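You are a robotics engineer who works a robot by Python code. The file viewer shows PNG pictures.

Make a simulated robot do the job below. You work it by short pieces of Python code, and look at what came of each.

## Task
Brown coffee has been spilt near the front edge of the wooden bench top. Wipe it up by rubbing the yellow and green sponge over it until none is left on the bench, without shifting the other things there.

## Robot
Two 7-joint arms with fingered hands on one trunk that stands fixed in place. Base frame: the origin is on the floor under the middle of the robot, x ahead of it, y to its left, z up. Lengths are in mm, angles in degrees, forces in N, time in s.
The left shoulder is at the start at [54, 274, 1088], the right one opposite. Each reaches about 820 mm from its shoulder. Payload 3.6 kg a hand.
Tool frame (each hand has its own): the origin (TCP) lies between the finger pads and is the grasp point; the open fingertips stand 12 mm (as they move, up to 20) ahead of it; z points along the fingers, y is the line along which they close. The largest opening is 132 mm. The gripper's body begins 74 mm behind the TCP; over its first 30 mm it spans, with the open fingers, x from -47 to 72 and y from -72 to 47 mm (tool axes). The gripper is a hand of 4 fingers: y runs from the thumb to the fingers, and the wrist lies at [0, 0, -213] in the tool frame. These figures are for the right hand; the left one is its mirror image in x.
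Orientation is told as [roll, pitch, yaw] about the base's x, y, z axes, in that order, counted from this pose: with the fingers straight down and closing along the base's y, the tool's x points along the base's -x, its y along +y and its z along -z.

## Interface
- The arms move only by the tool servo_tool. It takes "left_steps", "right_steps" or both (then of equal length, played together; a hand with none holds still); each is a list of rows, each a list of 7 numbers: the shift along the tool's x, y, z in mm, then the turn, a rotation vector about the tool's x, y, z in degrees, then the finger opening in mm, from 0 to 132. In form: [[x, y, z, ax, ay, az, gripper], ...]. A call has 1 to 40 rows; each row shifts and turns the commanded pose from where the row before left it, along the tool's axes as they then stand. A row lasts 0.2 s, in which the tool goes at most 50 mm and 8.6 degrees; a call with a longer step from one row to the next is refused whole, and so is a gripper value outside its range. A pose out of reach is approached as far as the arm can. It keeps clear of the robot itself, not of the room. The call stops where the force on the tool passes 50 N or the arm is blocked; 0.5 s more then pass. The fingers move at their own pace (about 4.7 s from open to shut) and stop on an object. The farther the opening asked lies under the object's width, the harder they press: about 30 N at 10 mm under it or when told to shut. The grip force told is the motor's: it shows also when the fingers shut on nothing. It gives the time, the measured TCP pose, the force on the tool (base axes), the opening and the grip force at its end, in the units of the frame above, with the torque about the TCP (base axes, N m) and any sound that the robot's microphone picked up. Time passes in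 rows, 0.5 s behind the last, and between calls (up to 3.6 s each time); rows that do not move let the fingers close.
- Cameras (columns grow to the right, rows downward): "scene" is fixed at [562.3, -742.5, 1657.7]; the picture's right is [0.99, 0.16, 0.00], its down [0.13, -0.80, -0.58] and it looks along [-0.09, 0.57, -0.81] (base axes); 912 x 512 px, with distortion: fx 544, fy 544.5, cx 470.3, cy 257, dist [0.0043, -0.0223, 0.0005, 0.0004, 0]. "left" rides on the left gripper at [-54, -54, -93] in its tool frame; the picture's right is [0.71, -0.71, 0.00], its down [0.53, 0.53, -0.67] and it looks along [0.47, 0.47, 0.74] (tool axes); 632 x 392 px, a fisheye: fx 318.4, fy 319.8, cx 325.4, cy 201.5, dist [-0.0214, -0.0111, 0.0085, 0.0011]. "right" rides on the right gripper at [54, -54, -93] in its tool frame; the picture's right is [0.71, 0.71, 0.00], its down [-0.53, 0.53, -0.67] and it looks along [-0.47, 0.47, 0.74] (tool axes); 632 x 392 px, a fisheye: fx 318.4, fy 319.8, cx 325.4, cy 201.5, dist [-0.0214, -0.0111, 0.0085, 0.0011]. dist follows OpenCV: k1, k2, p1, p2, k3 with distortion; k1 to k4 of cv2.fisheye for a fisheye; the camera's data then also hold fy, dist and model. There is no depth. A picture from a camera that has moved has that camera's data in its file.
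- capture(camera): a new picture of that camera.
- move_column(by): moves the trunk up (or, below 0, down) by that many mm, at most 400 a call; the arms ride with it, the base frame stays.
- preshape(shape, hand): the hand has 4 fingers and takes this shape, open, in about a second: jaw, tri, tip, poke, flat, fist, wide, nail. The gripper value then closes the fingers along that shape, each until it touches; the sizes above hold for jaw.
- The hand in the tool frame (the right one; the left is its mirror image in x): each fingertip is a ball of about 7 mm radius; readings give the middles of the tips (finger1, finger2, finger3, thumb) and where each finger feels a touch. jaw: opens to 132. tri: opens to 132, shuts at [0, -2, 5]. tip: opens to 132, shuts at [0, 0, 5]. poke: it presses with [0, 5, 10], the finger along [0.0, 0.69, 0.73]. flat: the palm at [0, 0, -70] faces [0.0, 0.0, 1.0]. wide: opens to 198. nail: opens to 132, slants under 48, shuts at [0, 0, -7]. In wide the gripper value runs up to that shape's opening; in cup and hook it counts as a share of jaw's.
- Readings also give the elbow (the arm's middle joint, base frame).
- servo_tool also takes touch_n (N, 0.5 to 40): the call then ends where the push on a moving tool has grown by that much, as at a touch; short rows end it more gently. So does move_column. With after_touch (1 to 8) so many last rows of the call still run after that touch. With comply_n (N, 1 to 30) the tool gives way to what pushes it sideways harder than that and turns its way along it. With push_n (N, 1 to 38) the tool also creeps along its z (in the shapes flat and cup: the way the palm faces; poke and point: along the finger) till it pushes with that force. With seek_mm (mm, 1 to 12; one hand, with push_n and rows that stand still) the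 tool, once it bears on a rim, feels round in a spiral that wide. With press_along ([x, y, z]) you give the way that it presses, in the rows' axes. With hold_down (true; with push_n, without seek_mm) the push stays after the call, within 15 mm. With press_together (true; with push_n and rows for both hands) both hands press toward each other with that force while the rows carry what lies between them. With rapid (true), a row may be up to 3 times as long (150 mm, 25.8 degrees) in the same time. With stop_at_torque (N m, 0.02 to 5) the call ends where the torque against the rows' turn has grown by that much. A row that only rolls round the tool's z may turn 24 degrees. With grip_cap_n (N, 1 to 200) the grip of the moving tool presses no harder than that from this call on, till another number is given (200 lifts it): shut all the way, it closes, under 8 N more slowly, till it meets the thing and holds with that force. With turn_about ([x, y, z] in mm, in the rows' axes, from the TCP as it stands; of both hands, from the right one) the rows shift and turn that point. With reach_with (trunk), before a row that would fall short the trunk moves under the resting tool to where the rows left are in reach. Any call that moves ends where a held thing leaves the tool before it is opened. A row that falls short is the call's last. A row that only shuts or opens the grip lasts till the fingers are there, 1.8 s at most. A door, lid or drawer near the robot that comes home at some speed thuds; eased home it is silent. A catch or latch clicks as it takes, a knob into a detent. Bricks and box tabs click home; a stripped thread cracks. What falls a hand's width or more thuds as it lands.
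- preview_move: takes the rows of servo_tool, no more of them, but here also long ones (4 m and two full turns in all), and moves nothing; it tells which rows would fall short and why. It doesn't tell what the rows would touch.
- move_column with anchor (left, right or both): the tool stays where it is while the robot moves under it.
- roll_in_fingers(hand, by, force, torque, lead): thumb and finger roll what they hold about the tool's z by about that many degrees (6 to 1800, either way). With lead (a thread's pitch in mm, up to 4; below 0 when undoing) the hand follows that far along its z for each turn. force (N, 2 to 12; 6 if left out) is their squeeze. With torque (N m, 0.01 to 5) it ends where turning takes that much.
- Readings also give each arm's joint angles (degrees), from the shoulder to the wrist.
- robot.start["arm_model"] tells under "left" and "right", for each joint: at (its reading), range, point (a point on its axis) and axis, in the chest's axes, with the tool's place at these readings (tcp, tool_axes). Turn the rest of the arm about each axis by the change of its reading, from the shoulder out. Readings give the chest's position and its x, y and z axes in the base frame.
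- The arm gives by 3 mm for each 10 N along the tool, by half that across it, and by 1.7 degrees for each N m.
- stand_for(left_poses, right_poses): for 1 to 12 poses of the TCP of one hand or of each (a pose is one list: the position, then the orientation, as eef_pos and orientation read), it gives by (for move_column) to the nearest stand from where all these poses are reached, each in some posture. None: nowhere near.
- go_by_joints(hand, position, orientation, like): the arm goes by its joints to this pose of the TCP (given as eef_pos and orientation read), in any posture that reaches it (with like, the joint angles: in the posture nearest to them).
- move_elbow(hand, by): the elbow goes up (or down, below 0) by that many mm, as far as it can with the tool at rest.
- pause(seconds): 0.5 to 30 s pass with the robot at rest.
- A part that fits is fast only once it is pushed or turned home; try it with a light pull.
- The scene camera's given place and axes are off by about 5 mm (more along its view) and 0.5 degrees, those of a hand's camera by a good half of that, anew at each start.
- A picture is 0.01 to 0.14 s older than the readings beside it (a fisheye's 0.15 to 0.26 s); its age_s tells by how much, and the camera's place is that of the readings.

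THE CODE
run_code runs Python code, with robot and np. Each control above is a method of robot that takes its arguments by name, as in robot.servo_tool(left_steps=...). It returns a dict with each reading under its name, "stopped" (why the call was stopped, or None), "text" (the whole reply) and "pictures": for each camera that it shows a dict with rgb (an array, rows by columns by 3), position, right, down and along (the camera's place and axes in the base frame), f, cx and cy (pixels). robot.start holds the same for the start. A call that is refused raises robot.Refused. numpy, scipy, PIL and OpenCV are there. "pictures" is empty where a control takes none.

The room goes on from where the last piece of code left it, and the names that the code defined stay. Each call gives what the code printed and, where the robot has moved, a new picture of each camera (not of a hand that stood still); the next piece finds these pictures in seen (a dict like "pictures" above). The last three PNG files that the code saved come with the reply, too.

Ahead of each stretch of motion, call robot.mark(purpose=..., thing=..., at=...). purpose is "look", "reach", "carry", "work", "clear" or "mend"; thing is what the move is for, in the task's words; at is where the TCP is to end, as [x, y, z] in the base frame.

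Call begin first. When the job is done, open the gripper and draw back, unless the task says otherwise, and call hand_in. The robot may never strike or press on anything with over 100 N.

Request:
begin()

```text
The code runs in /workdir/runs/start0.
time_s: 0.0
left_eef_pos: [418.8, 18.9, 1142.7]
left_orientation: [0.0, 0.0, 0.0]
left_wrist_force: [-0.1, -0.6, -0.1]
left_ft_torque: [-0.01, -0.02, 0.01]
left_gripper_width: 131.6
left_grasp_force: 0.0
left_shape: jaw
left_fingertips: [[-73.0, 0.1, 5.3], [0.3, 73.3, 5.1], [72.4, 0.3, 4.6], [0.5, -72.8, 4.5]]
left_joint angles: [119.6, 29.9, -61.5, 72.1, -66.7, 111.6, -13.9]
left_elbow: [327.6, 265.6, 1240.7]
right_eef_pos: [341.6, -436.5, 1100.4]
right_orientation: [-0.1, 0.0, 0.0]
right_wrist_force: [-0.2, 0.6, -0.3]
right_ft_torque: [-0.03, 0.02, -0.01]
right_gripper_width: 131.8
right_grasp_force: 0.2
right_shape: jaw
right_fingertips: [[72.7, -0.1, 4.1], [0.2, 71.5, 4.6], [-72.2, 0.0, 5.0], [0.6, -72.8, 5.0]]
right_joint angles: [87.0, 100.9, -47.2, 107.1, -62.1, 115.3, 126.2]
right_elbow: [119.5, -563.1, 1178.0]
trunk travel left (down, up): [-337.0, 338.0]
chest position: [15.6, -0.7, 1059.7]
chest axes: [[0.9975, 0.0002, -0.0709], [-0.0002, 1.0, 0.0001], [0.0709, 0.0, 0.9975]]
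at 0 s; pictures: scene, right, left
```

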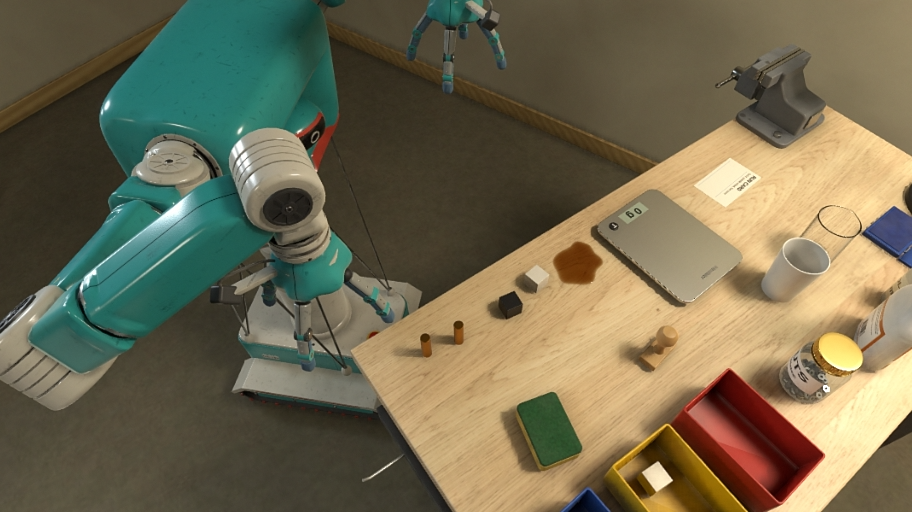

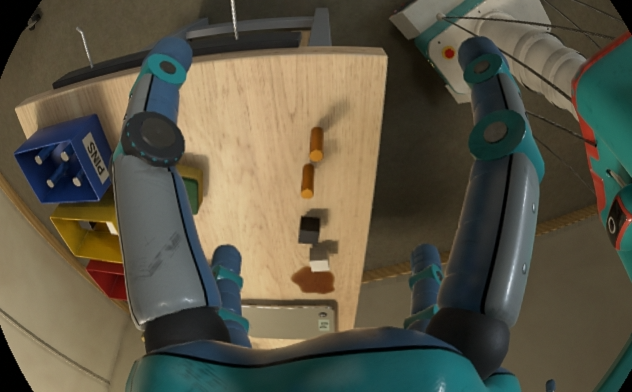

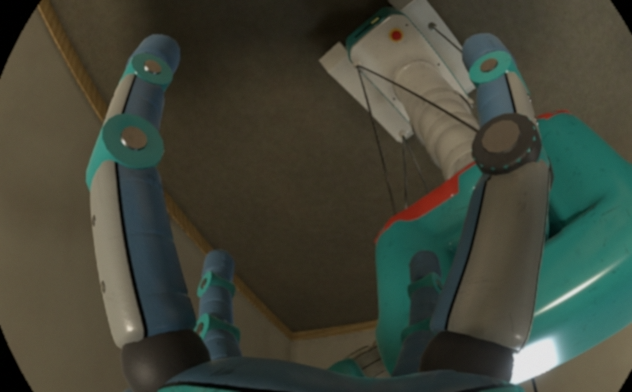

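```python
import cv2, json
from PIL import Image
S=robot.start
print(S.keys())
for k,p in S['pictures'].items():
    print(k,{a:(b if a!='rgb' else b.shape) for a,b in p.items()})
print(S['arm_model'])
P0=S['pictures']
def crop(p,x0,y0,x1,y1,s,name):
    im=Image.fromarray(p['rgb']).crop((x0,y0,x1,y1)).resize(((x1-x0)*s,(y1-y0)*s),Image.BICUBIC)
    im.save(name)
crop(P0['scene'],470,200,690,340,6,'a.png')
crop(P0['scene'],480,370,620,490,8,'b.png')
crop(P0['right'],160,30,420,350,4,'c.png')
```

```text
dict_keys(['stopped', 'text', 'time_s', 'left_eef_pos', 'left_orientation', 'left_wrist_force', 'left_ft_torque', 'left_gripper_width', 'left_grasp_force', 'left_shape', 'left_fingertips', 'left_joint angles', 'left_elbow', 'right_eef_pos', 'right_orientation', 'right_wrist_force', 'right_ft_torque', 'right_gripper_width', 'right_grasp_force', 'right_shape', 'right_fingertips', 'right_joint angles', 'right_elbow', 'trunk travel left (down, up)', 'chest position', 'chest axes', 'pictures', 'arm_model'])
scene {'position': array([ 562.3, -742.5, 1657.7]), 'right': array([0.9872, 0.1595, 0.    ]), 'down': array([ 0.1297, -0.8027, -0.5821]), 'along': array([-0.0928,  0.5746, -0.8131]), 'f': 544.0, 'cx': 470.3, 'cy': 257.0, 'fy': 544.5, 'dist': array([ 0.0043, -0.0223,  0.0005,  0.0004,  0.    ]), 'model': 'radial', 'age_s': 0.043, 'rgb': (512, 912, 3)}
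right {'position': array([ 287.3, -489.3, 1193.2]), 'right': array([-0.7079,  0.7063, -0.0013]), 'down': array([0.5248, 0.5272, 0.6683]), 'along': array([ 0.4727,  0.4724, -0.744 ]), 'f': 318.4, 'cx': 325.4, 'cy': 201.5, 'fy': 319.8, 'dist': array([-0.0214, -0.0111,  0.0085,  0.0011]), 'model': 'fisheye', 'age_s': 0.198, 'rgb': (392, 632, 3)}
left {'position': array([ 472.8,  -36.6, 1233.1]), 'right': array([-0.7065, -0.7077, -0.0009]), 'down': array([-0.527 ,  0.5253,  0.6682]), 'along': array([-0.4723,  0.4725, -0.7441]), 'f': 318.4, 'cx': 325.4, 'cy': 201.5, 'fy': 319.8, 'dist': array([-0.0214, -0.0111,  0.0085,  0.0011]), 'model': 'fisheye', 'age_s': 0.198, 'rgb': (392, 632, 3)}
{'left': {'at': [119.56, 29.88, -61.52, 72.11, -66.74, 111.63, -13.89], 'range': [[-66.0, 170.0], [-23.0, 147.0], [-147.0, 147.0], [2.0, 144.0], [-164.0, 164.0], [-115.0, 115.0], [-172.0, 172.0]], 'point': [[19.0, 214.6, 1.4], [36.5, 273.8, 30.1], [115.9, 280.1, 79.3], [299.1, 266.6, 200.9], [341.4, 194.1, 248.8], [379.8, 17.4, 324.0], [383.8, 17.4, 269.1]], 'axis': [[0.0002, -0.9554, -0.2955], [-0.4941, -0.257, 0.8306], [-0.8481, -0.0677, -0.5255], [0.5255, -0.2338, -0.818], [-0.1963, 0.9022, -0.384], [0.9681, 0.2406, 0.0703], [-0.0725, 0.0001, 0.9974]], 'slides': [False, False, False, False, False, False, False], 'tcp': [395.2, 17.4, 111.6], 'tool_axes': [[-0.9974, -0.0005, -0.0725], [-0.0005, 1.0, -0.0002], [0.0725, -0.0001, -0.9974]]}, 'right': {'at': [86.98, 100.86, -47.23, 107.07, -62.08, 115.26, 126.15], 'range': [[-66.0, 170.0], [-23.0, 147.0], [-147.0, 147.0], [2.0, 144.0], [-164.0, 164.0], [-115.0, 115.0], [-172.0, 172.0]], 'point': [[19.0, -214.5, 1.5], [39.1, -276.9, 19.7], [49.4, -366.0, 46.7], [95.6, -565.9, 126.8], [169.6, -541.0, 183.8], [306.3, -436.4, 277.3], [310.2, -436.4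, 222.4]], 'axis': [[-0.0002, -0.9553, 0.2956], [-0.0519, -0.2952, -0.954], [0.1099, -0.9512, 0.2883], [-0.6359, 0.1556, 0.7559], [0.698, 0.5338, 0.4773], [-0.5887, 0.8073, -0.042], [0.071, -0.0002, -0.9975]], 'slides': [False, False, False, False, False, False, False], 'tcp': [321.4, -436.5, 64.9], 'tool_axes': [[-0.9975, -0.0003, -0.071], [-0.0003, 1.0, -0.0002], [0.071, -0.0002, -0.9975]]}}
at 0 s; pictures: a.png, b.png, c.png
```

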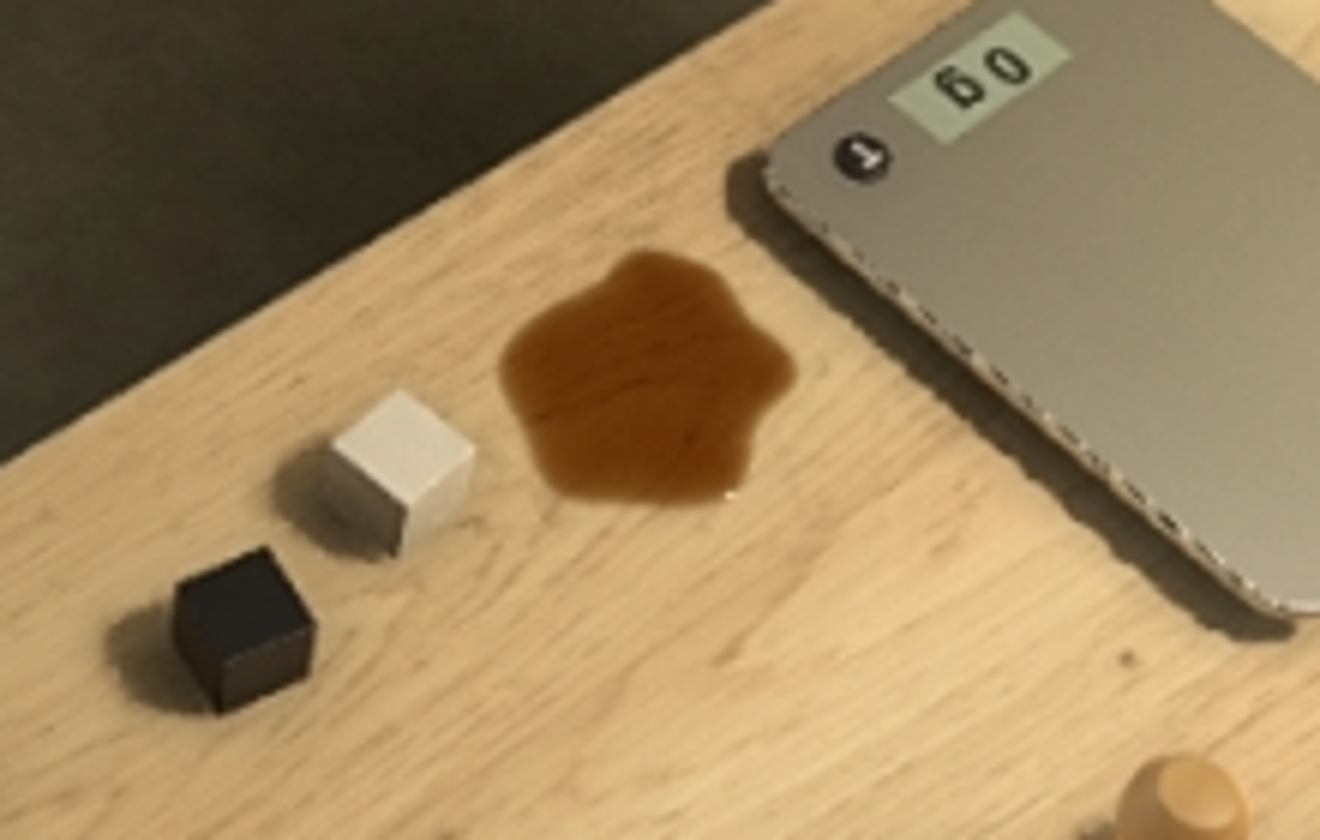

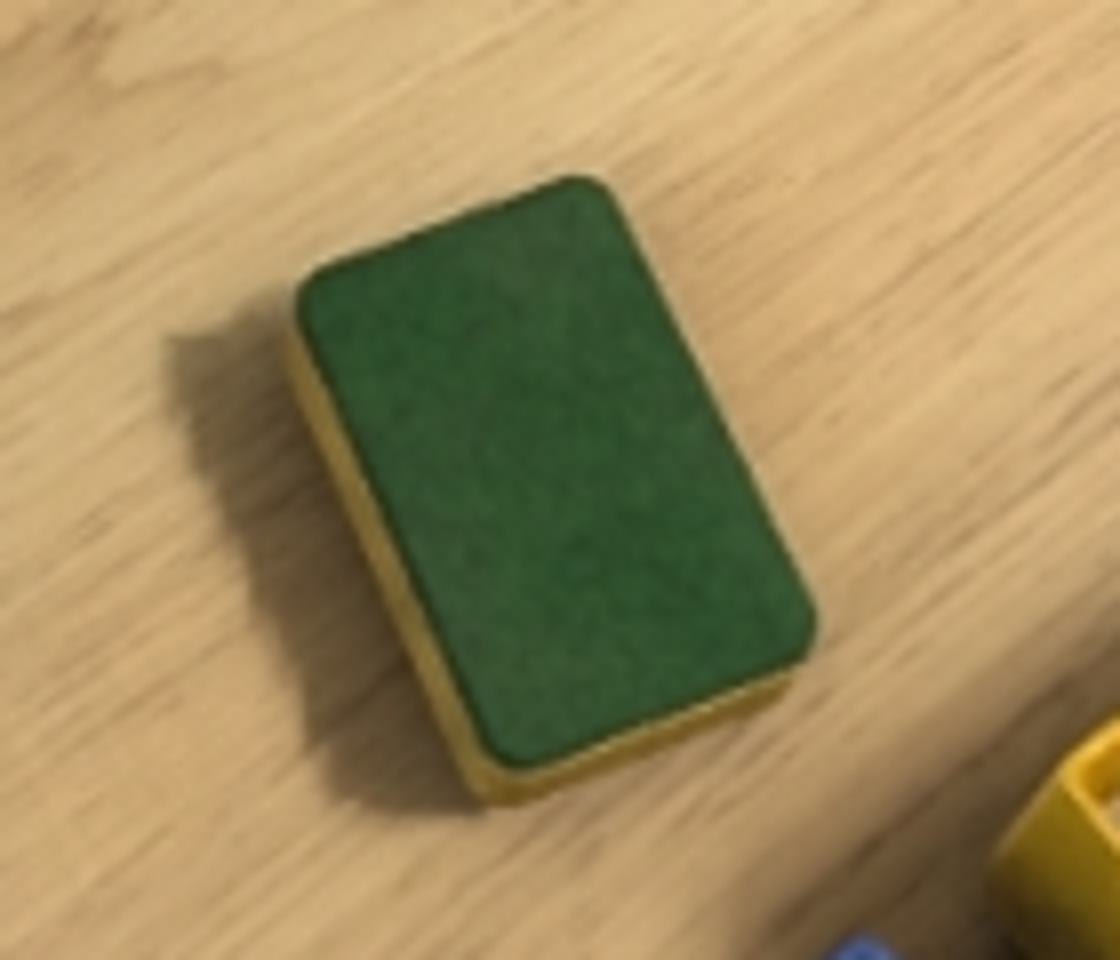

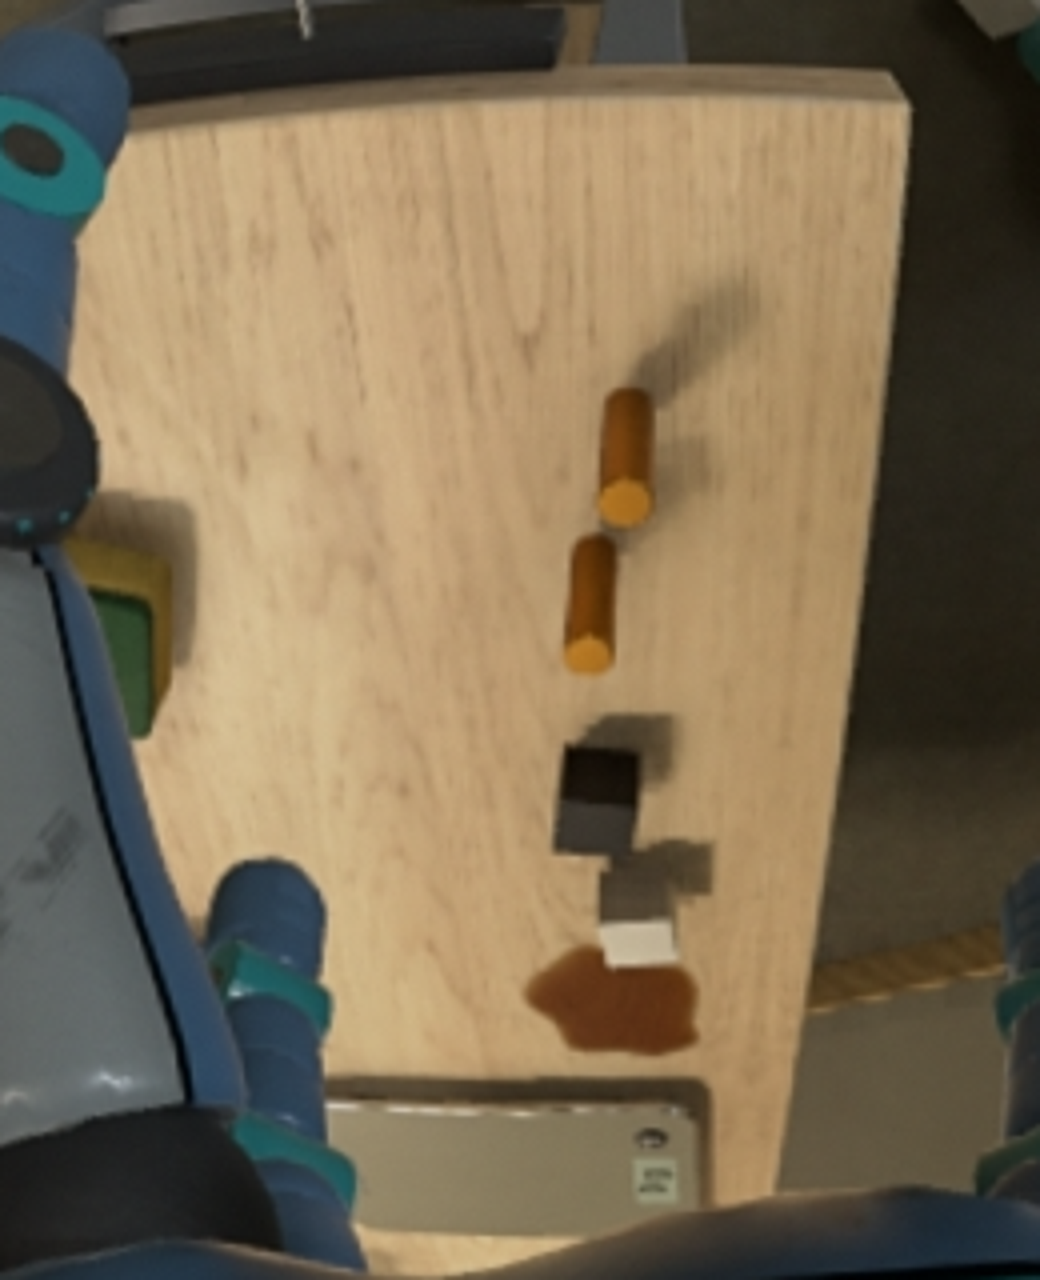

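```python
def K(p): return np.array([[p['f'],0,p['cx']],[0,p['fy'],p['cy']],[0,0,1.]])
def Rc(p):
    M=np.array([p['right'],p['down'],p['along']]).T
    u,s,vt=np.linalg.svd(M); return u@vt
def ray(p,u,v):
    pt=np.array([[[u,v]]],float)
    if p['model']=='fisheye': n=cv2.fisheye.undistortPoints(pt,K(p),np.array(p['dist'],float))
    else: n=cv2.undistortPoints(pt,K(p),np.array(p['dist'],float))
    d=Rc(p)@np.array([n[0,0,0],n[0,0,1],1]); return np.array(p['position'],float),d/np.linalg.norm(d)
def proj(p,X):
    X=np.atleast_2d(np.array(X,float)); C=(X-p['position'])@Rc(p)
    if p['model']=='fisheye':
        r=np.hypot(C[:,0],C[:,1]); th=np.arctan2(r,C[:,2]); k=p['dist']
        td=th*(1+k[0]*th**2+k[1]*th**4+k[2]*th**6+k[3]*th**8)
        s=td/np.maximum(r,1e-9)
        return np.stack([p['f']*C[:,0]*s+p['cx'],p['fy']*C[:,1]*s+p['cy']],1)
    x=C[:,0]/C[:,2];y=C[:,1]/C[:,2];r2=x*x+y*y;k1,k2,p1,p2,k3=p['dist']
    g=1+k1*r2+k2*r2**2+k3*r2**3
    return np.stack([p['f']*(x*g+2*p1*x*y+p2*(r2+2*x*x))+p['cx'],p['fy']*(y*g+p1*(r2+2*y*y)+2*p2*x*y)+p['cy']],1)
def onz(p,u,v,z):
    o,d=ray(p,u,v); return o+d*(z-o[2])/d[2]
def tri(*obs):
    A=np.zeros((3,3));b=np.zeros(3);rs=[]
    for p,u,v in obs:
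        o,d=ray(p,u,v);M=np.eye(3)-np.outer(d,d);A+=M;b+=M@o;rs.append((o,M))
    X=np.linalg.solve(A,b); return X.round(1),[round(float(np.linalg.norm(M@(X-o))),1) for o,M in rs]
sc=P0['scene'];rc=P0['right']
A=lambda x,y:(sc,470+(x+.5)/6-.5,200+(y+.5)/6-.5)
B=lambda x,y:(sc,480+(x+.5)/8-.5,370+(y+.5)/8-.5)
C=lambda x,y:(rc,160+(x+.5)/4-.5,30+(y+.5)/4-.5)
print('corner',tri((sc,351.3,350.3),C(910,103)))
print('cyl1',tri((sc,425,337.5),C(625,503)))
print('cyl2',tri((sc,458.3,325),C(589,655)))
print('tare',tri(A(862,157),C(651,1138)))
print('white top',tri(A(402,447),C(640,944)))
print('black top',tri(A(244,603),C(595,828)))
print('spill tip',tri(A(738,497),C(527,995)))
print('sponge corner',tri(B(300,285),C(150,598)),tri(B(595,178),C(150,738)))
crop(sc,330,290,490,400,8,'a.png')
```

```text
corner (array([ 305.3, -375.7,  836.4]), [4.7, 4.7])
cyl1 (array([ 431.1, -364.5,  901. ]), [4.9, 4.9])
cyl2 (array([ 477.9, -334.7,  901.3]), [5.0, 5.0])
tare (array([722. , -67.9, 870.4]), [4.4, 4.4])
white top (array([ 590.8, -204.3,  880.2]), [5.2, 5.2])
black top (array([ 552.6, -263.6,  879. ]), [4.3, 4.3])
spill tip (array([ 692.2, -182.1,  846.1]), [5.8, 5.8])
sponge corner (array([ 585.1, -439.5,  870.9]), [3.2, 3.2]) (array([ 637.4, -409.8,  876.5]), [5.4, 5.4])
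at 0 s; pictures: a.png
```

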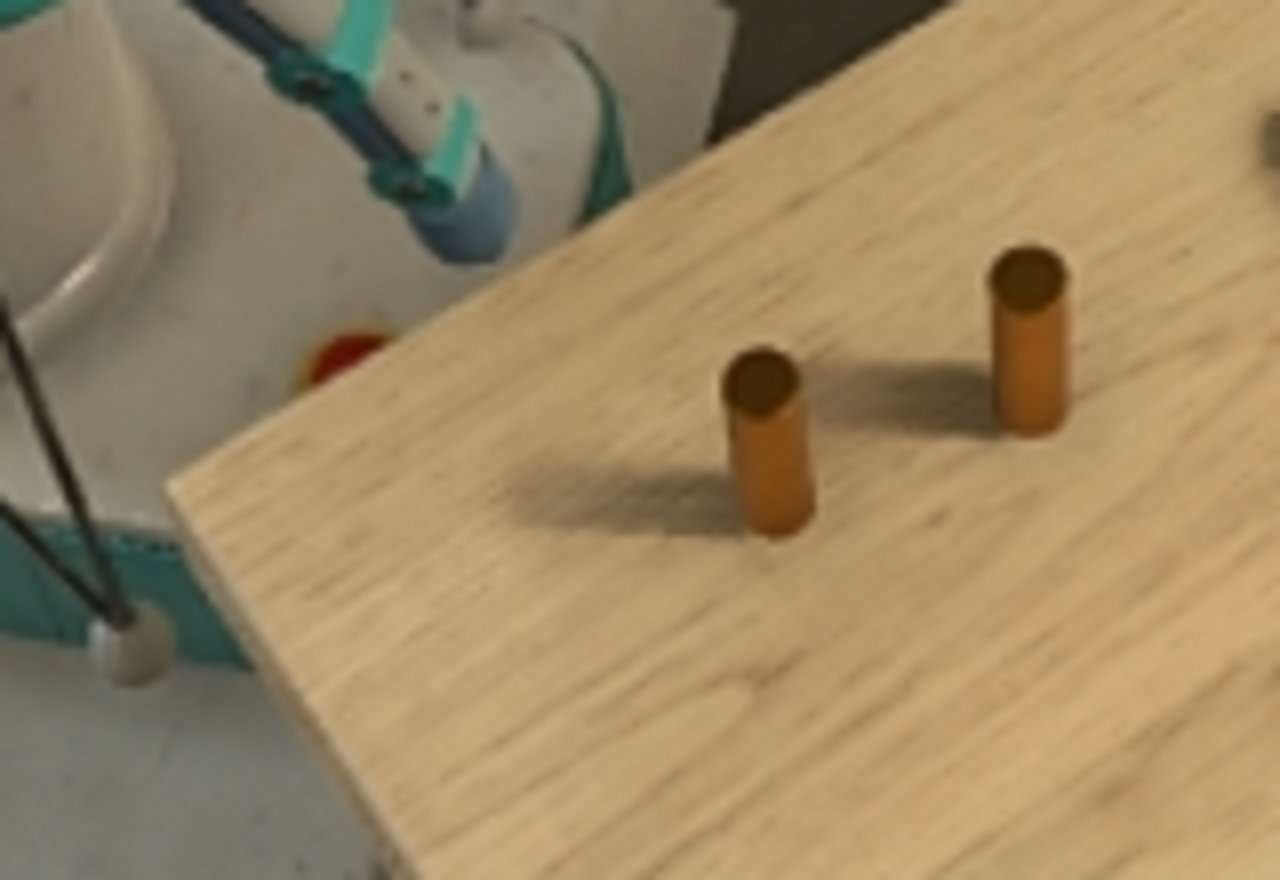

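```python
from scipy.spatial.transform import Rotation as Ro
R0=np.diag([-1.,1,-1])
def Rt(o): return Ro.from_euler('xyz',o,degrees=True).as_matrix()@R0
def tips(r,h):
    return np.array(r[h+'_eef_pos'])+np.array(r[h+'_fingertips'])@Rt(r[h+'_orientation']).T
from PIL import ImageDraw
def over(p,box,s,name,pts=(),lines=(),balls=()):
    x0,y0,x1,y1=box
    im=Image.fromarray(p['rgb']).crop(box).resize(((x1-x0)*s,(y1-y0)*s),Image.BICUBIC);d=ImageDraw.Draw(im)
    T=lambda q:((q[0]+.5-x0)*s-.5,(q[1]+.5-y0)*s-.5)
    for X in pts:
        u,v=T(proj(p,X)[0]);d.ellipse((u-3,v-3,u+3,v+3),fill='red')
    for X,r in balls:
        u,v=T(proj(p,X)[0]);rr=r/np.linalg.norm(X-p['position'])*p['f']*s;d.ellipse((u-rr,v-rr,u+rr,v+rr),outline='red')
    for L in lines:
        d.line([T(q) for q in proj(p,L)],fill='cyan')
    im.save(name)
over(sc,(220,250,420,400),6,'a.png',balls=[(X,7) for X in tips(S,'right')])
over(sc,(390,0,530,110),8,'b.png',balls=[(X,7) for X in tips(S,'left')])
over(rc,(0,0,632,392),2,'c.png',balls=[(X,7) for X in tips(S,'right')])
```

```text
at 0 s; pictures: a.png, b.png, c.png
```

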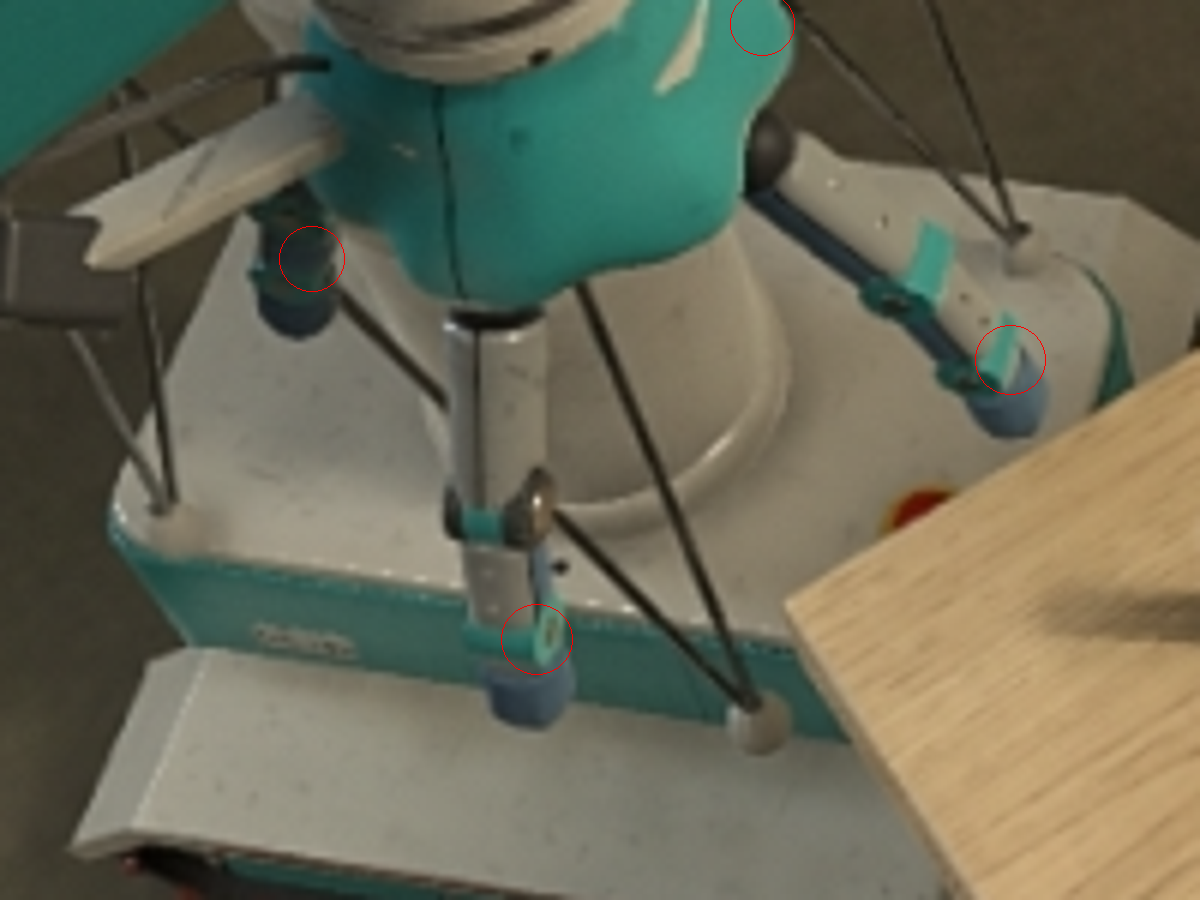

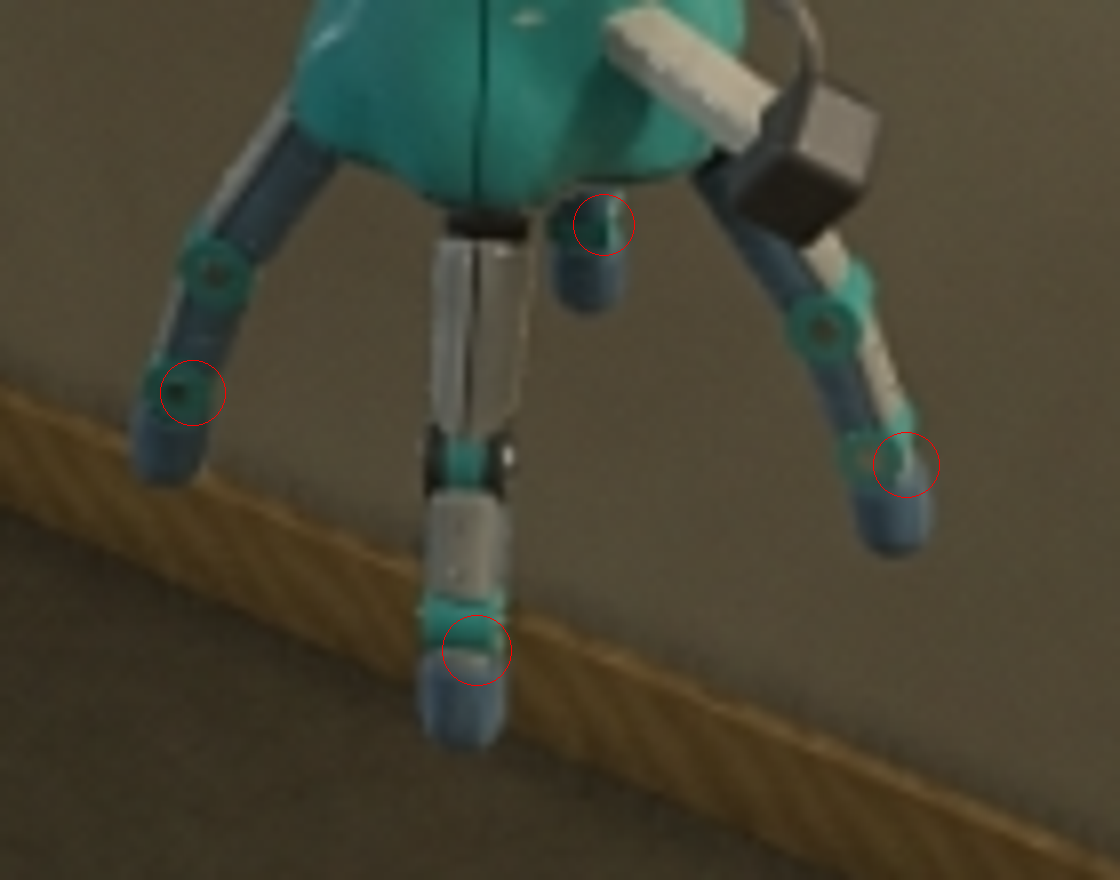

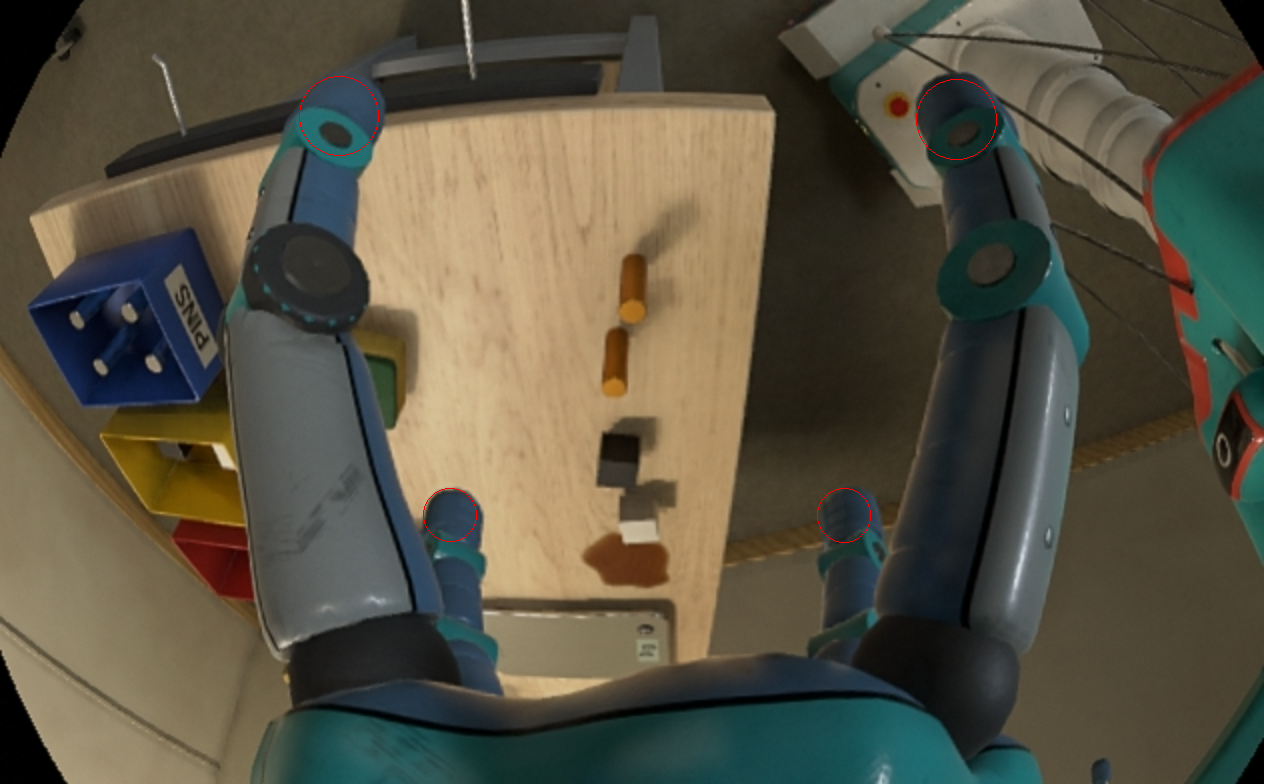

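```python
from scipy.optimize import least_squares
tr=tips(S,'right');tl=tips(S,'left')
fa=lambda x,y:(220+(x+.5)/6-.5,250+(y+.5)/6-.5)
fb=lambda x,y:(390+(x+.5)/8-.5,(y+.5)/8-.5)
known=[(tr[0],fa(297,302)),(tr[3],fa(528,690)),(tr[2],fa(1010,401)),(tl[0],fb(893,521)),(tl[1],fb(586,281)),(tl[2],fb(168,453)),(tl[3],fb(462,713))]
for X,uv in known: print(proj(sc,X)[0]-uv)
D=lambda x,y:(sc,330+(x+.5)/8-.5,290+(y+.5)/8-.5)
pairs=[(D(168,484),C(910,103)),(D(761,382),C(625,503)),(D(1028,279),C(589,655)),(A(862,157),C(651,1138)),(A(402,447),C(640,944)),(A(244,603),C(595,828)),(A(980,77),C(655,1180))]
def adj(p,x):
    q=dict(p);M=Rc(p)@Ro.from_rotvec(x[3:6],degrees=True).as_matrix()
    q['position']=np.array(p['position'])+Rc(p)@x[:3];q['right'],q['down'],q['along']=M.T;return q
def res(x):
    s=adj(sc,x[:6]);r=adj(rc,x[6:12]);o=[]
    for X,uv in known:o+=list((proj(s,X)[0]-uv)/.6)
    for i,(a,c) in enumerate(pairs):
        X=x[12+3*i:15+3*i];o+=list((proj(s,X)[0]-a[1:])/.4)+list((proj(r,X)[0]-c[1:])/.4)
    o+=list(x[:12]/np.array([5,5,8,.5,.5,.5,1.5,1.5,2,.3,.3,.3]));return np.array(o)
x0=np.r_[np.zeros(12),np.concatenate([tri(a,c)[0] for a,c in pairs])]
sol=least_squares(res,x0);print(sol.x[:12].round(2),sol.cost);print(sol.x[12:].reshape(-1,3).round(1))
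xs,xr=sol.x[:6],sol.x[6:12]
s2=adj(sc,xs);r2=adj(rc,xr)
def t2(a,c): return tri((s2,)+a[1:],(r2,)+c[1:])
print('spill tip',t2(A(738,497),C(527,995)))
print('sponge corner',t2(B(300,285),C(150,598)),t2(B(595,178),C(150,738)))
def ortho(p,z,x0,x1,y0,y1,s=3,name=None,grid=50,polys=()):
    xs_=np.arange(x0,x1,1/s);ys_=np.arange(y1,y0,-1/s);XX,YY=np.meshgrid(xs_,ys_)
    uv=proj(p,np.stack([XX.ravel(),YY.ravel(),np.full(XX.size,z)],1)).astype(np.float32)
    im=cv2.remap(p['rgb'],uv[:,0].reshape(XX.shape),uv[:,1].reshape(XX.shape),cv2.INTER_CUBIC)
    if name:
        I=Image.fromarray(im);d=ImageDraw.Draw(I)
        for x in range(int(np.ceil(x0/grid))*grid,int(x1),grid):d.line([((x-x0)*s,0),((x-x0)*s,im.shape[0])],fill=(0,90,255));d.text(((x-x0)*s+2,2),str(x),fill='red')
        for y in range(int(np.ceil(y0/grid))*grid,int(y1),grid):d.line([(0,(y1-y)*s),(im.shape[1],(y1-y)*s)],fill=(0,90,255));d.text((2,(y1-y)*s+2),str(y),fill='red')
        for L in polys:d.line([((q[0]-x0)*s,(y1-q[1])*s) for q in L],fill='red')
        I.save(name)
    return im
_=ortho(s2,845,400,950,-650,50,2,'a.png')
_=ortho(r2,845,400,950,-650,50,2,'b.png')
```

```text
[ 2.57570372 -7.22626988]
[ 1.48923274 -8.41704064]
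[ 0.12725737 -6.85580993]
[ 1.66162205 -7.00528297]
[ 2.27780319 -6.98948158]
[ 3.14443172 -7.52067749]
[ 1.85587404 -7.8092111 ]
[-2.73 -0.2   1.82  0.69  0.33  0.22  0.18  0.72  0.84 -0.19  0.    0.11] 8.78883091277169
[[ 307.1 -374.1  852.4]
 [ 431.  -360.   906.9]
 [ 478.  -329.6  906. ]
 [ 725.8  -59.8  872.2]
 [ 592.8 -197.6  882.4]
 [ 553.8 -257.8  882. ]
 [ 763.1  -19.9  871.4]]
spill tip (array([ 694.2, -175.8,  848.8]), [1.2, 1.2])
sponge corner (array([ 583.5, -434.9,  876.8]), [0.9, 0.9]) (array([ 636.2, -405.3,  881.4]), [1.3, 1.3])
at 0 s; pictures: a.png, b.png
```

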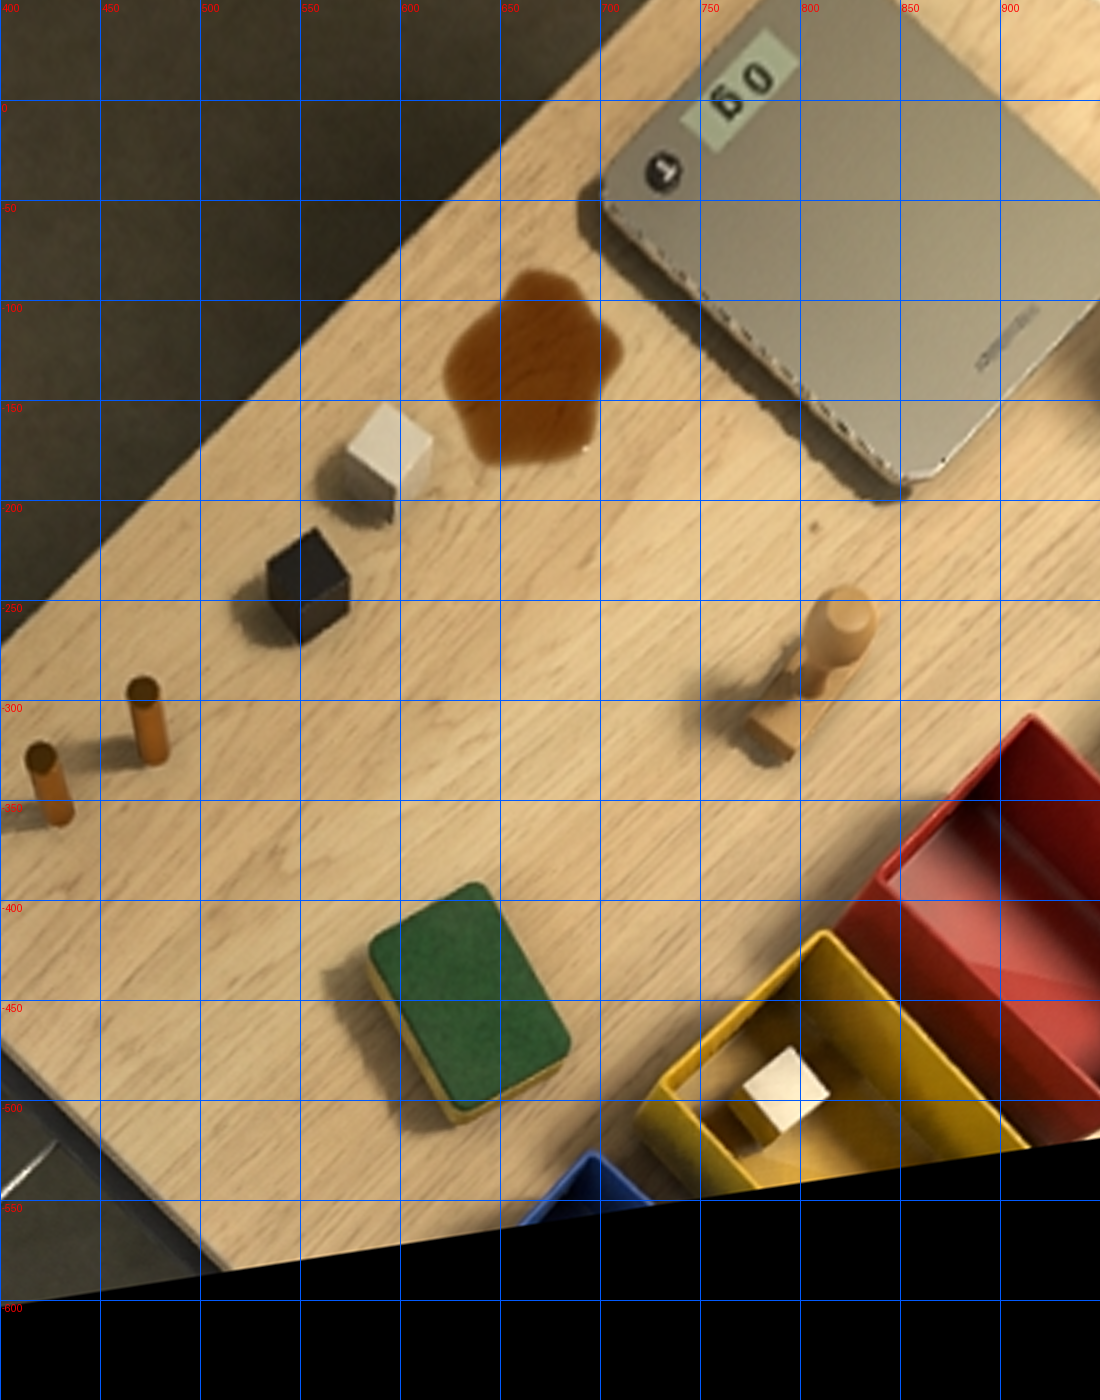

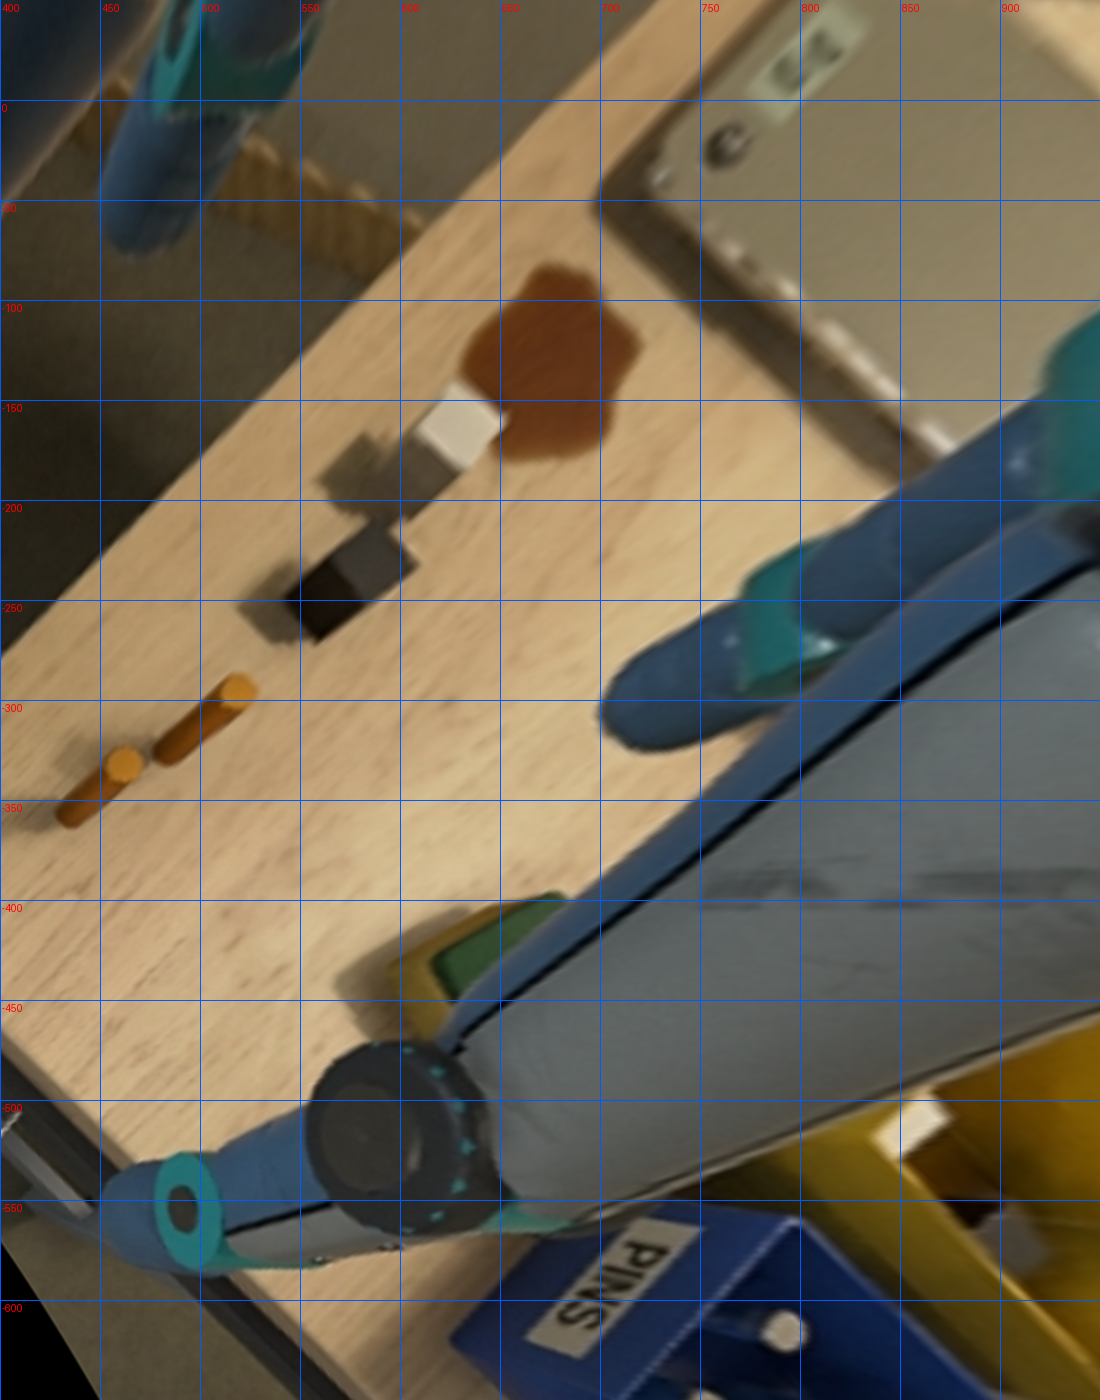

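```python
ZT=852
_=ortho(s2,882,560,720,-540,-380,6,'a.png',grid=20)
_=ortho(s2,852,540,800,-260,-20,4,'b.png',grid=20)
im=ortho(s2,882,560,720,-540,-380,6).astype(int)
m=((im[...,1]>im[...,0]-8)&(im[...,1]>im[...,2])&(im[...,0]<130)).astype(np.uint8)
c=max(cv2.findContours(m,cv2.RETR_EXTERNAL,cv2.CHAIN_APPROX_NONE)[0],key=cv2.contourArea)[:,0]
W=np.stack([560+c[:,0]/6,-380-c[:,1]/6],1).astype(np.float32);print(cv2.minAreaRect(W))
im=ortho(s2,852,600,740,-210,-70,4).astype(int)
m=((im[...,2]<65)&(im[...,0]-im[...,2]>50)).astype(np.uint8)
c=max(cv2.findContours(m,cv2.RETR_EXTERNAL,cv2.CHAIN_APPROX_NONE)[0],key=cv2.contourArea)[:,0]
SP=np.stack([600+c[:,0]/4,-70-c[:,1]/4],1);print(SP.mean(0))
U=np.array([1,1])/2**.5;V=np.array([1,-1])/2**.5
O=np.array([666.,-139])
uv=lambda X:np.stack([(np.array(X)[...,:2]-O)@U,(np.array(X)[...,:2]-O)@V],-1).round(1)
print('spill',uv(SP).min(0),uv(SP).max(0))
g=lambda a,z:onz(s2,*a[1:],z)
cube=np.array([g(A(*q),882) for q in [(400,388),(477,452),(405,506),(330,442)]]);print('cube',cube.round(1),uv(cube))
print('cube bottom',g(A(398,557),852))
scl=np.array([g(A(*q),871) for q in [(770,190),(1000,385),(1260,608)]]);print('scale',scl.round(1),uv(scl))
print('edge',uv([g(A(0,465),852),g(A(775,0),852)]))
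print('stamp top',onz(s2,668,333,920))
```

```text
((631.1265869140625, -461.5954895019531), (66.09447479248047, 95.8006591796875), 29.35776710510254)
[ 665.32084139 -142.42940039]
spill [-51.3 -38. ] [43.8 45.3]
cube [[ 590.6 -177.3  882. ]
 [ 614.3 -196.4  882. ]
 [ 595.4 -218.2  882. ]
 [ 572.2 -199.5  882. ]] [[ -80.4  -26.2]
 [ -77.2    4.1]
 [-105.9    6.1]
 [-109.1  -23.5]]
cube bottom [ 596.18854597 -216.00853734  852.        ]
scale [[ 697.9  -76.4  871. ]
 [ 766.4 -140.7  871. ]
 [ 836.9 -207.8  871. ]] [[ 66.9 -21.7]
 [ 69.8  72.1]
 [ 72.2 169.4]]
edge [[-178.6  -89.5]
 [ 138.8  -88.4]]
stamp top [ 797.96869883 -302.35580387  920.        ]
at 0 s; pictures: a.png, b.png
```

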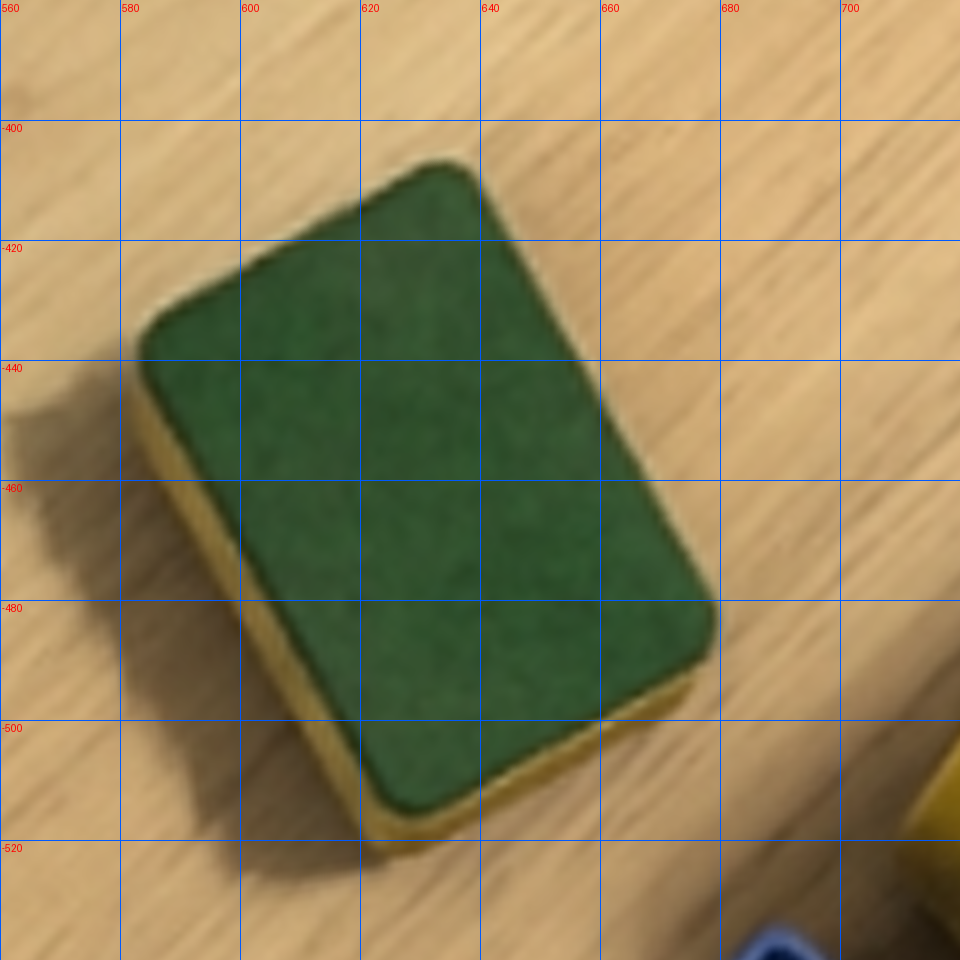

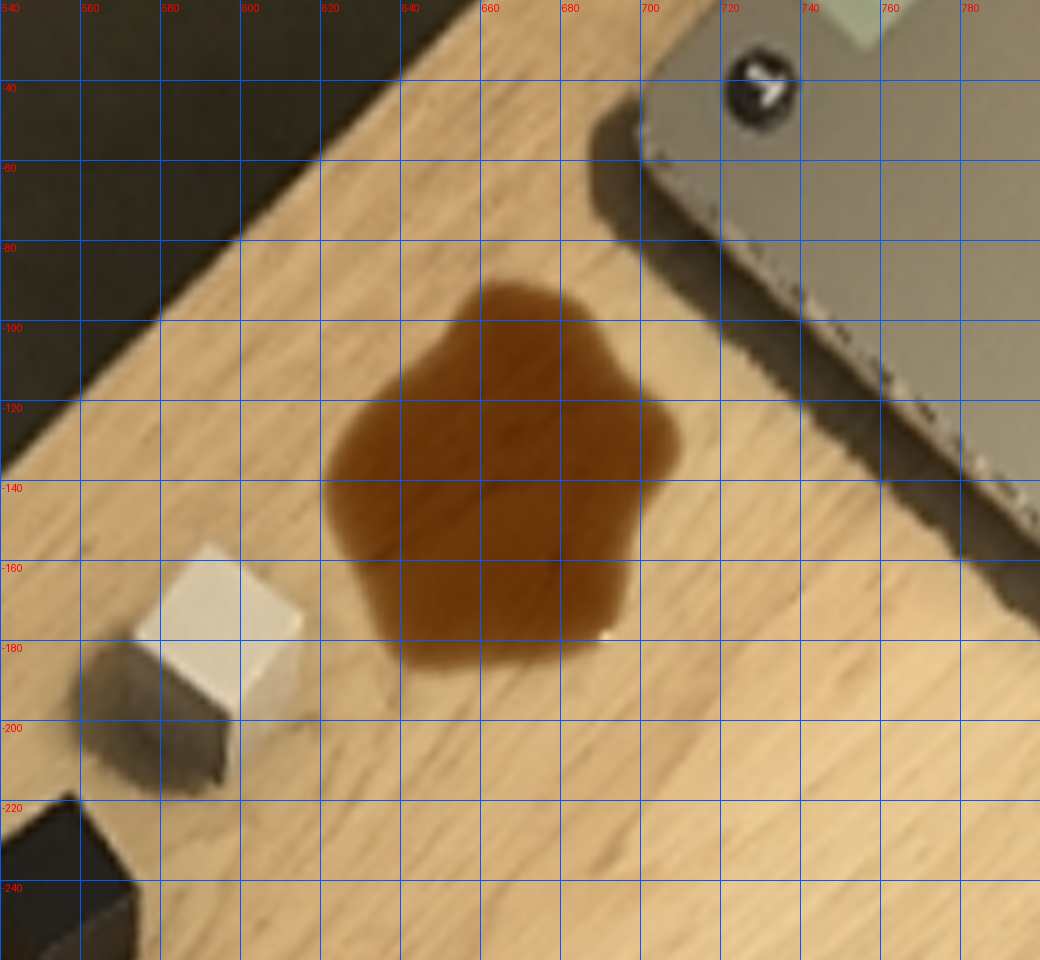

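```python
def XY(u,v): return O+u*U+v*V
for y1,y2 in [(-60.6,-44),(29.4,46)]:
    poses=[[631,-461.6,872,0,0,y1],[631,-461.6,960,0,0,y1]]+[[*XY(u,v),z,0,0,y2] for u,v,z in [(15,-45,870),(15,60,870),(-25,-45,870),(-25,60,870),(15,60,950)]]
    poses=[[float(a) for a in p] for p in poses]
    print(y1,robot.stand_for(right_poses=poses))
    print(y1,robot.stand_for(right_poses=poses[:2]))
def step(p0,Ra,p1,Rb,g):
    return [*(Ra.T@(np.array(p1)-np.array(p0))),*Ro.from_matrix(Ra.T@Rb).as_rotvec(degrees=True),g]
p0=np.array(S['right_eef_pos']);Ra=Rt(S['right_orientation'])
for y1,y2 in [(-60.6,-44),(29.4,46)]:
    rows=[step(p0,Ra,[631,-461.6,960],Rt([0,0,y1]),132),[0,0,88,0,0,0,132],[0,0,-70,0,0,0,132],step([631,-461.6,942],Rt([0,0,y1]),[666,-139,942],Rt([0,0,y2]),132)]
    print(robot.preview_move(right_steps=[[float(a) for a in r] for r in rows])['text'])
```

```text
-60.6 {'stopped': None, 'text': 'by: None', 'by': None, 'pictures': {}}
-60.6 {'stopped': None, 'text': 'by: None', 'by': None, 'pictures': {}}
29.4 {'stopped': None, 'text': 'by: None', 'by': None, 'pictures': {}}
29.4 {'stopped': None, 'text': 'by: None', 'by': None, 'pictures': {}}
right hand would fall short: row 1, 3, 4 (row 1: the arm is stretched; short by 9.0 mm and 2.0 degrees; no clear posture reaches the last pose from here; it does with the tool turned by [22.0, -21.0, 0.0] degrees about the base axes; with reach_with the robot looks for a place from which the rows are in reach)
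right fingertips at the last pose, as now bent (base frame): [[613.0, -89.0, 939.0], [715.0, -87.0, 939.0], [717.0, -189.0, 939.0], [614.0, -191.0, 939.0]]
right hand would fall short: row 1, 3, 4 (row 1: the arm is stretched; short by 11.0 mm and 1.0 degrees; no clear posture reaches the last pose from here; it does with the tool turned by [22.0, -21.0, 0.0] degrees about the base axes; with reach_with the robot looks for a place from which the rows are in reach)
right fingertips at the last pose, as now bent (base frame): [[615.0, -190.0, 939.0], [613.0, -89.0, 939.0], [715.0, -87.0, 939.0], [718.0, -189.0, 939.0]]
at 0 s; pictures: scene
```

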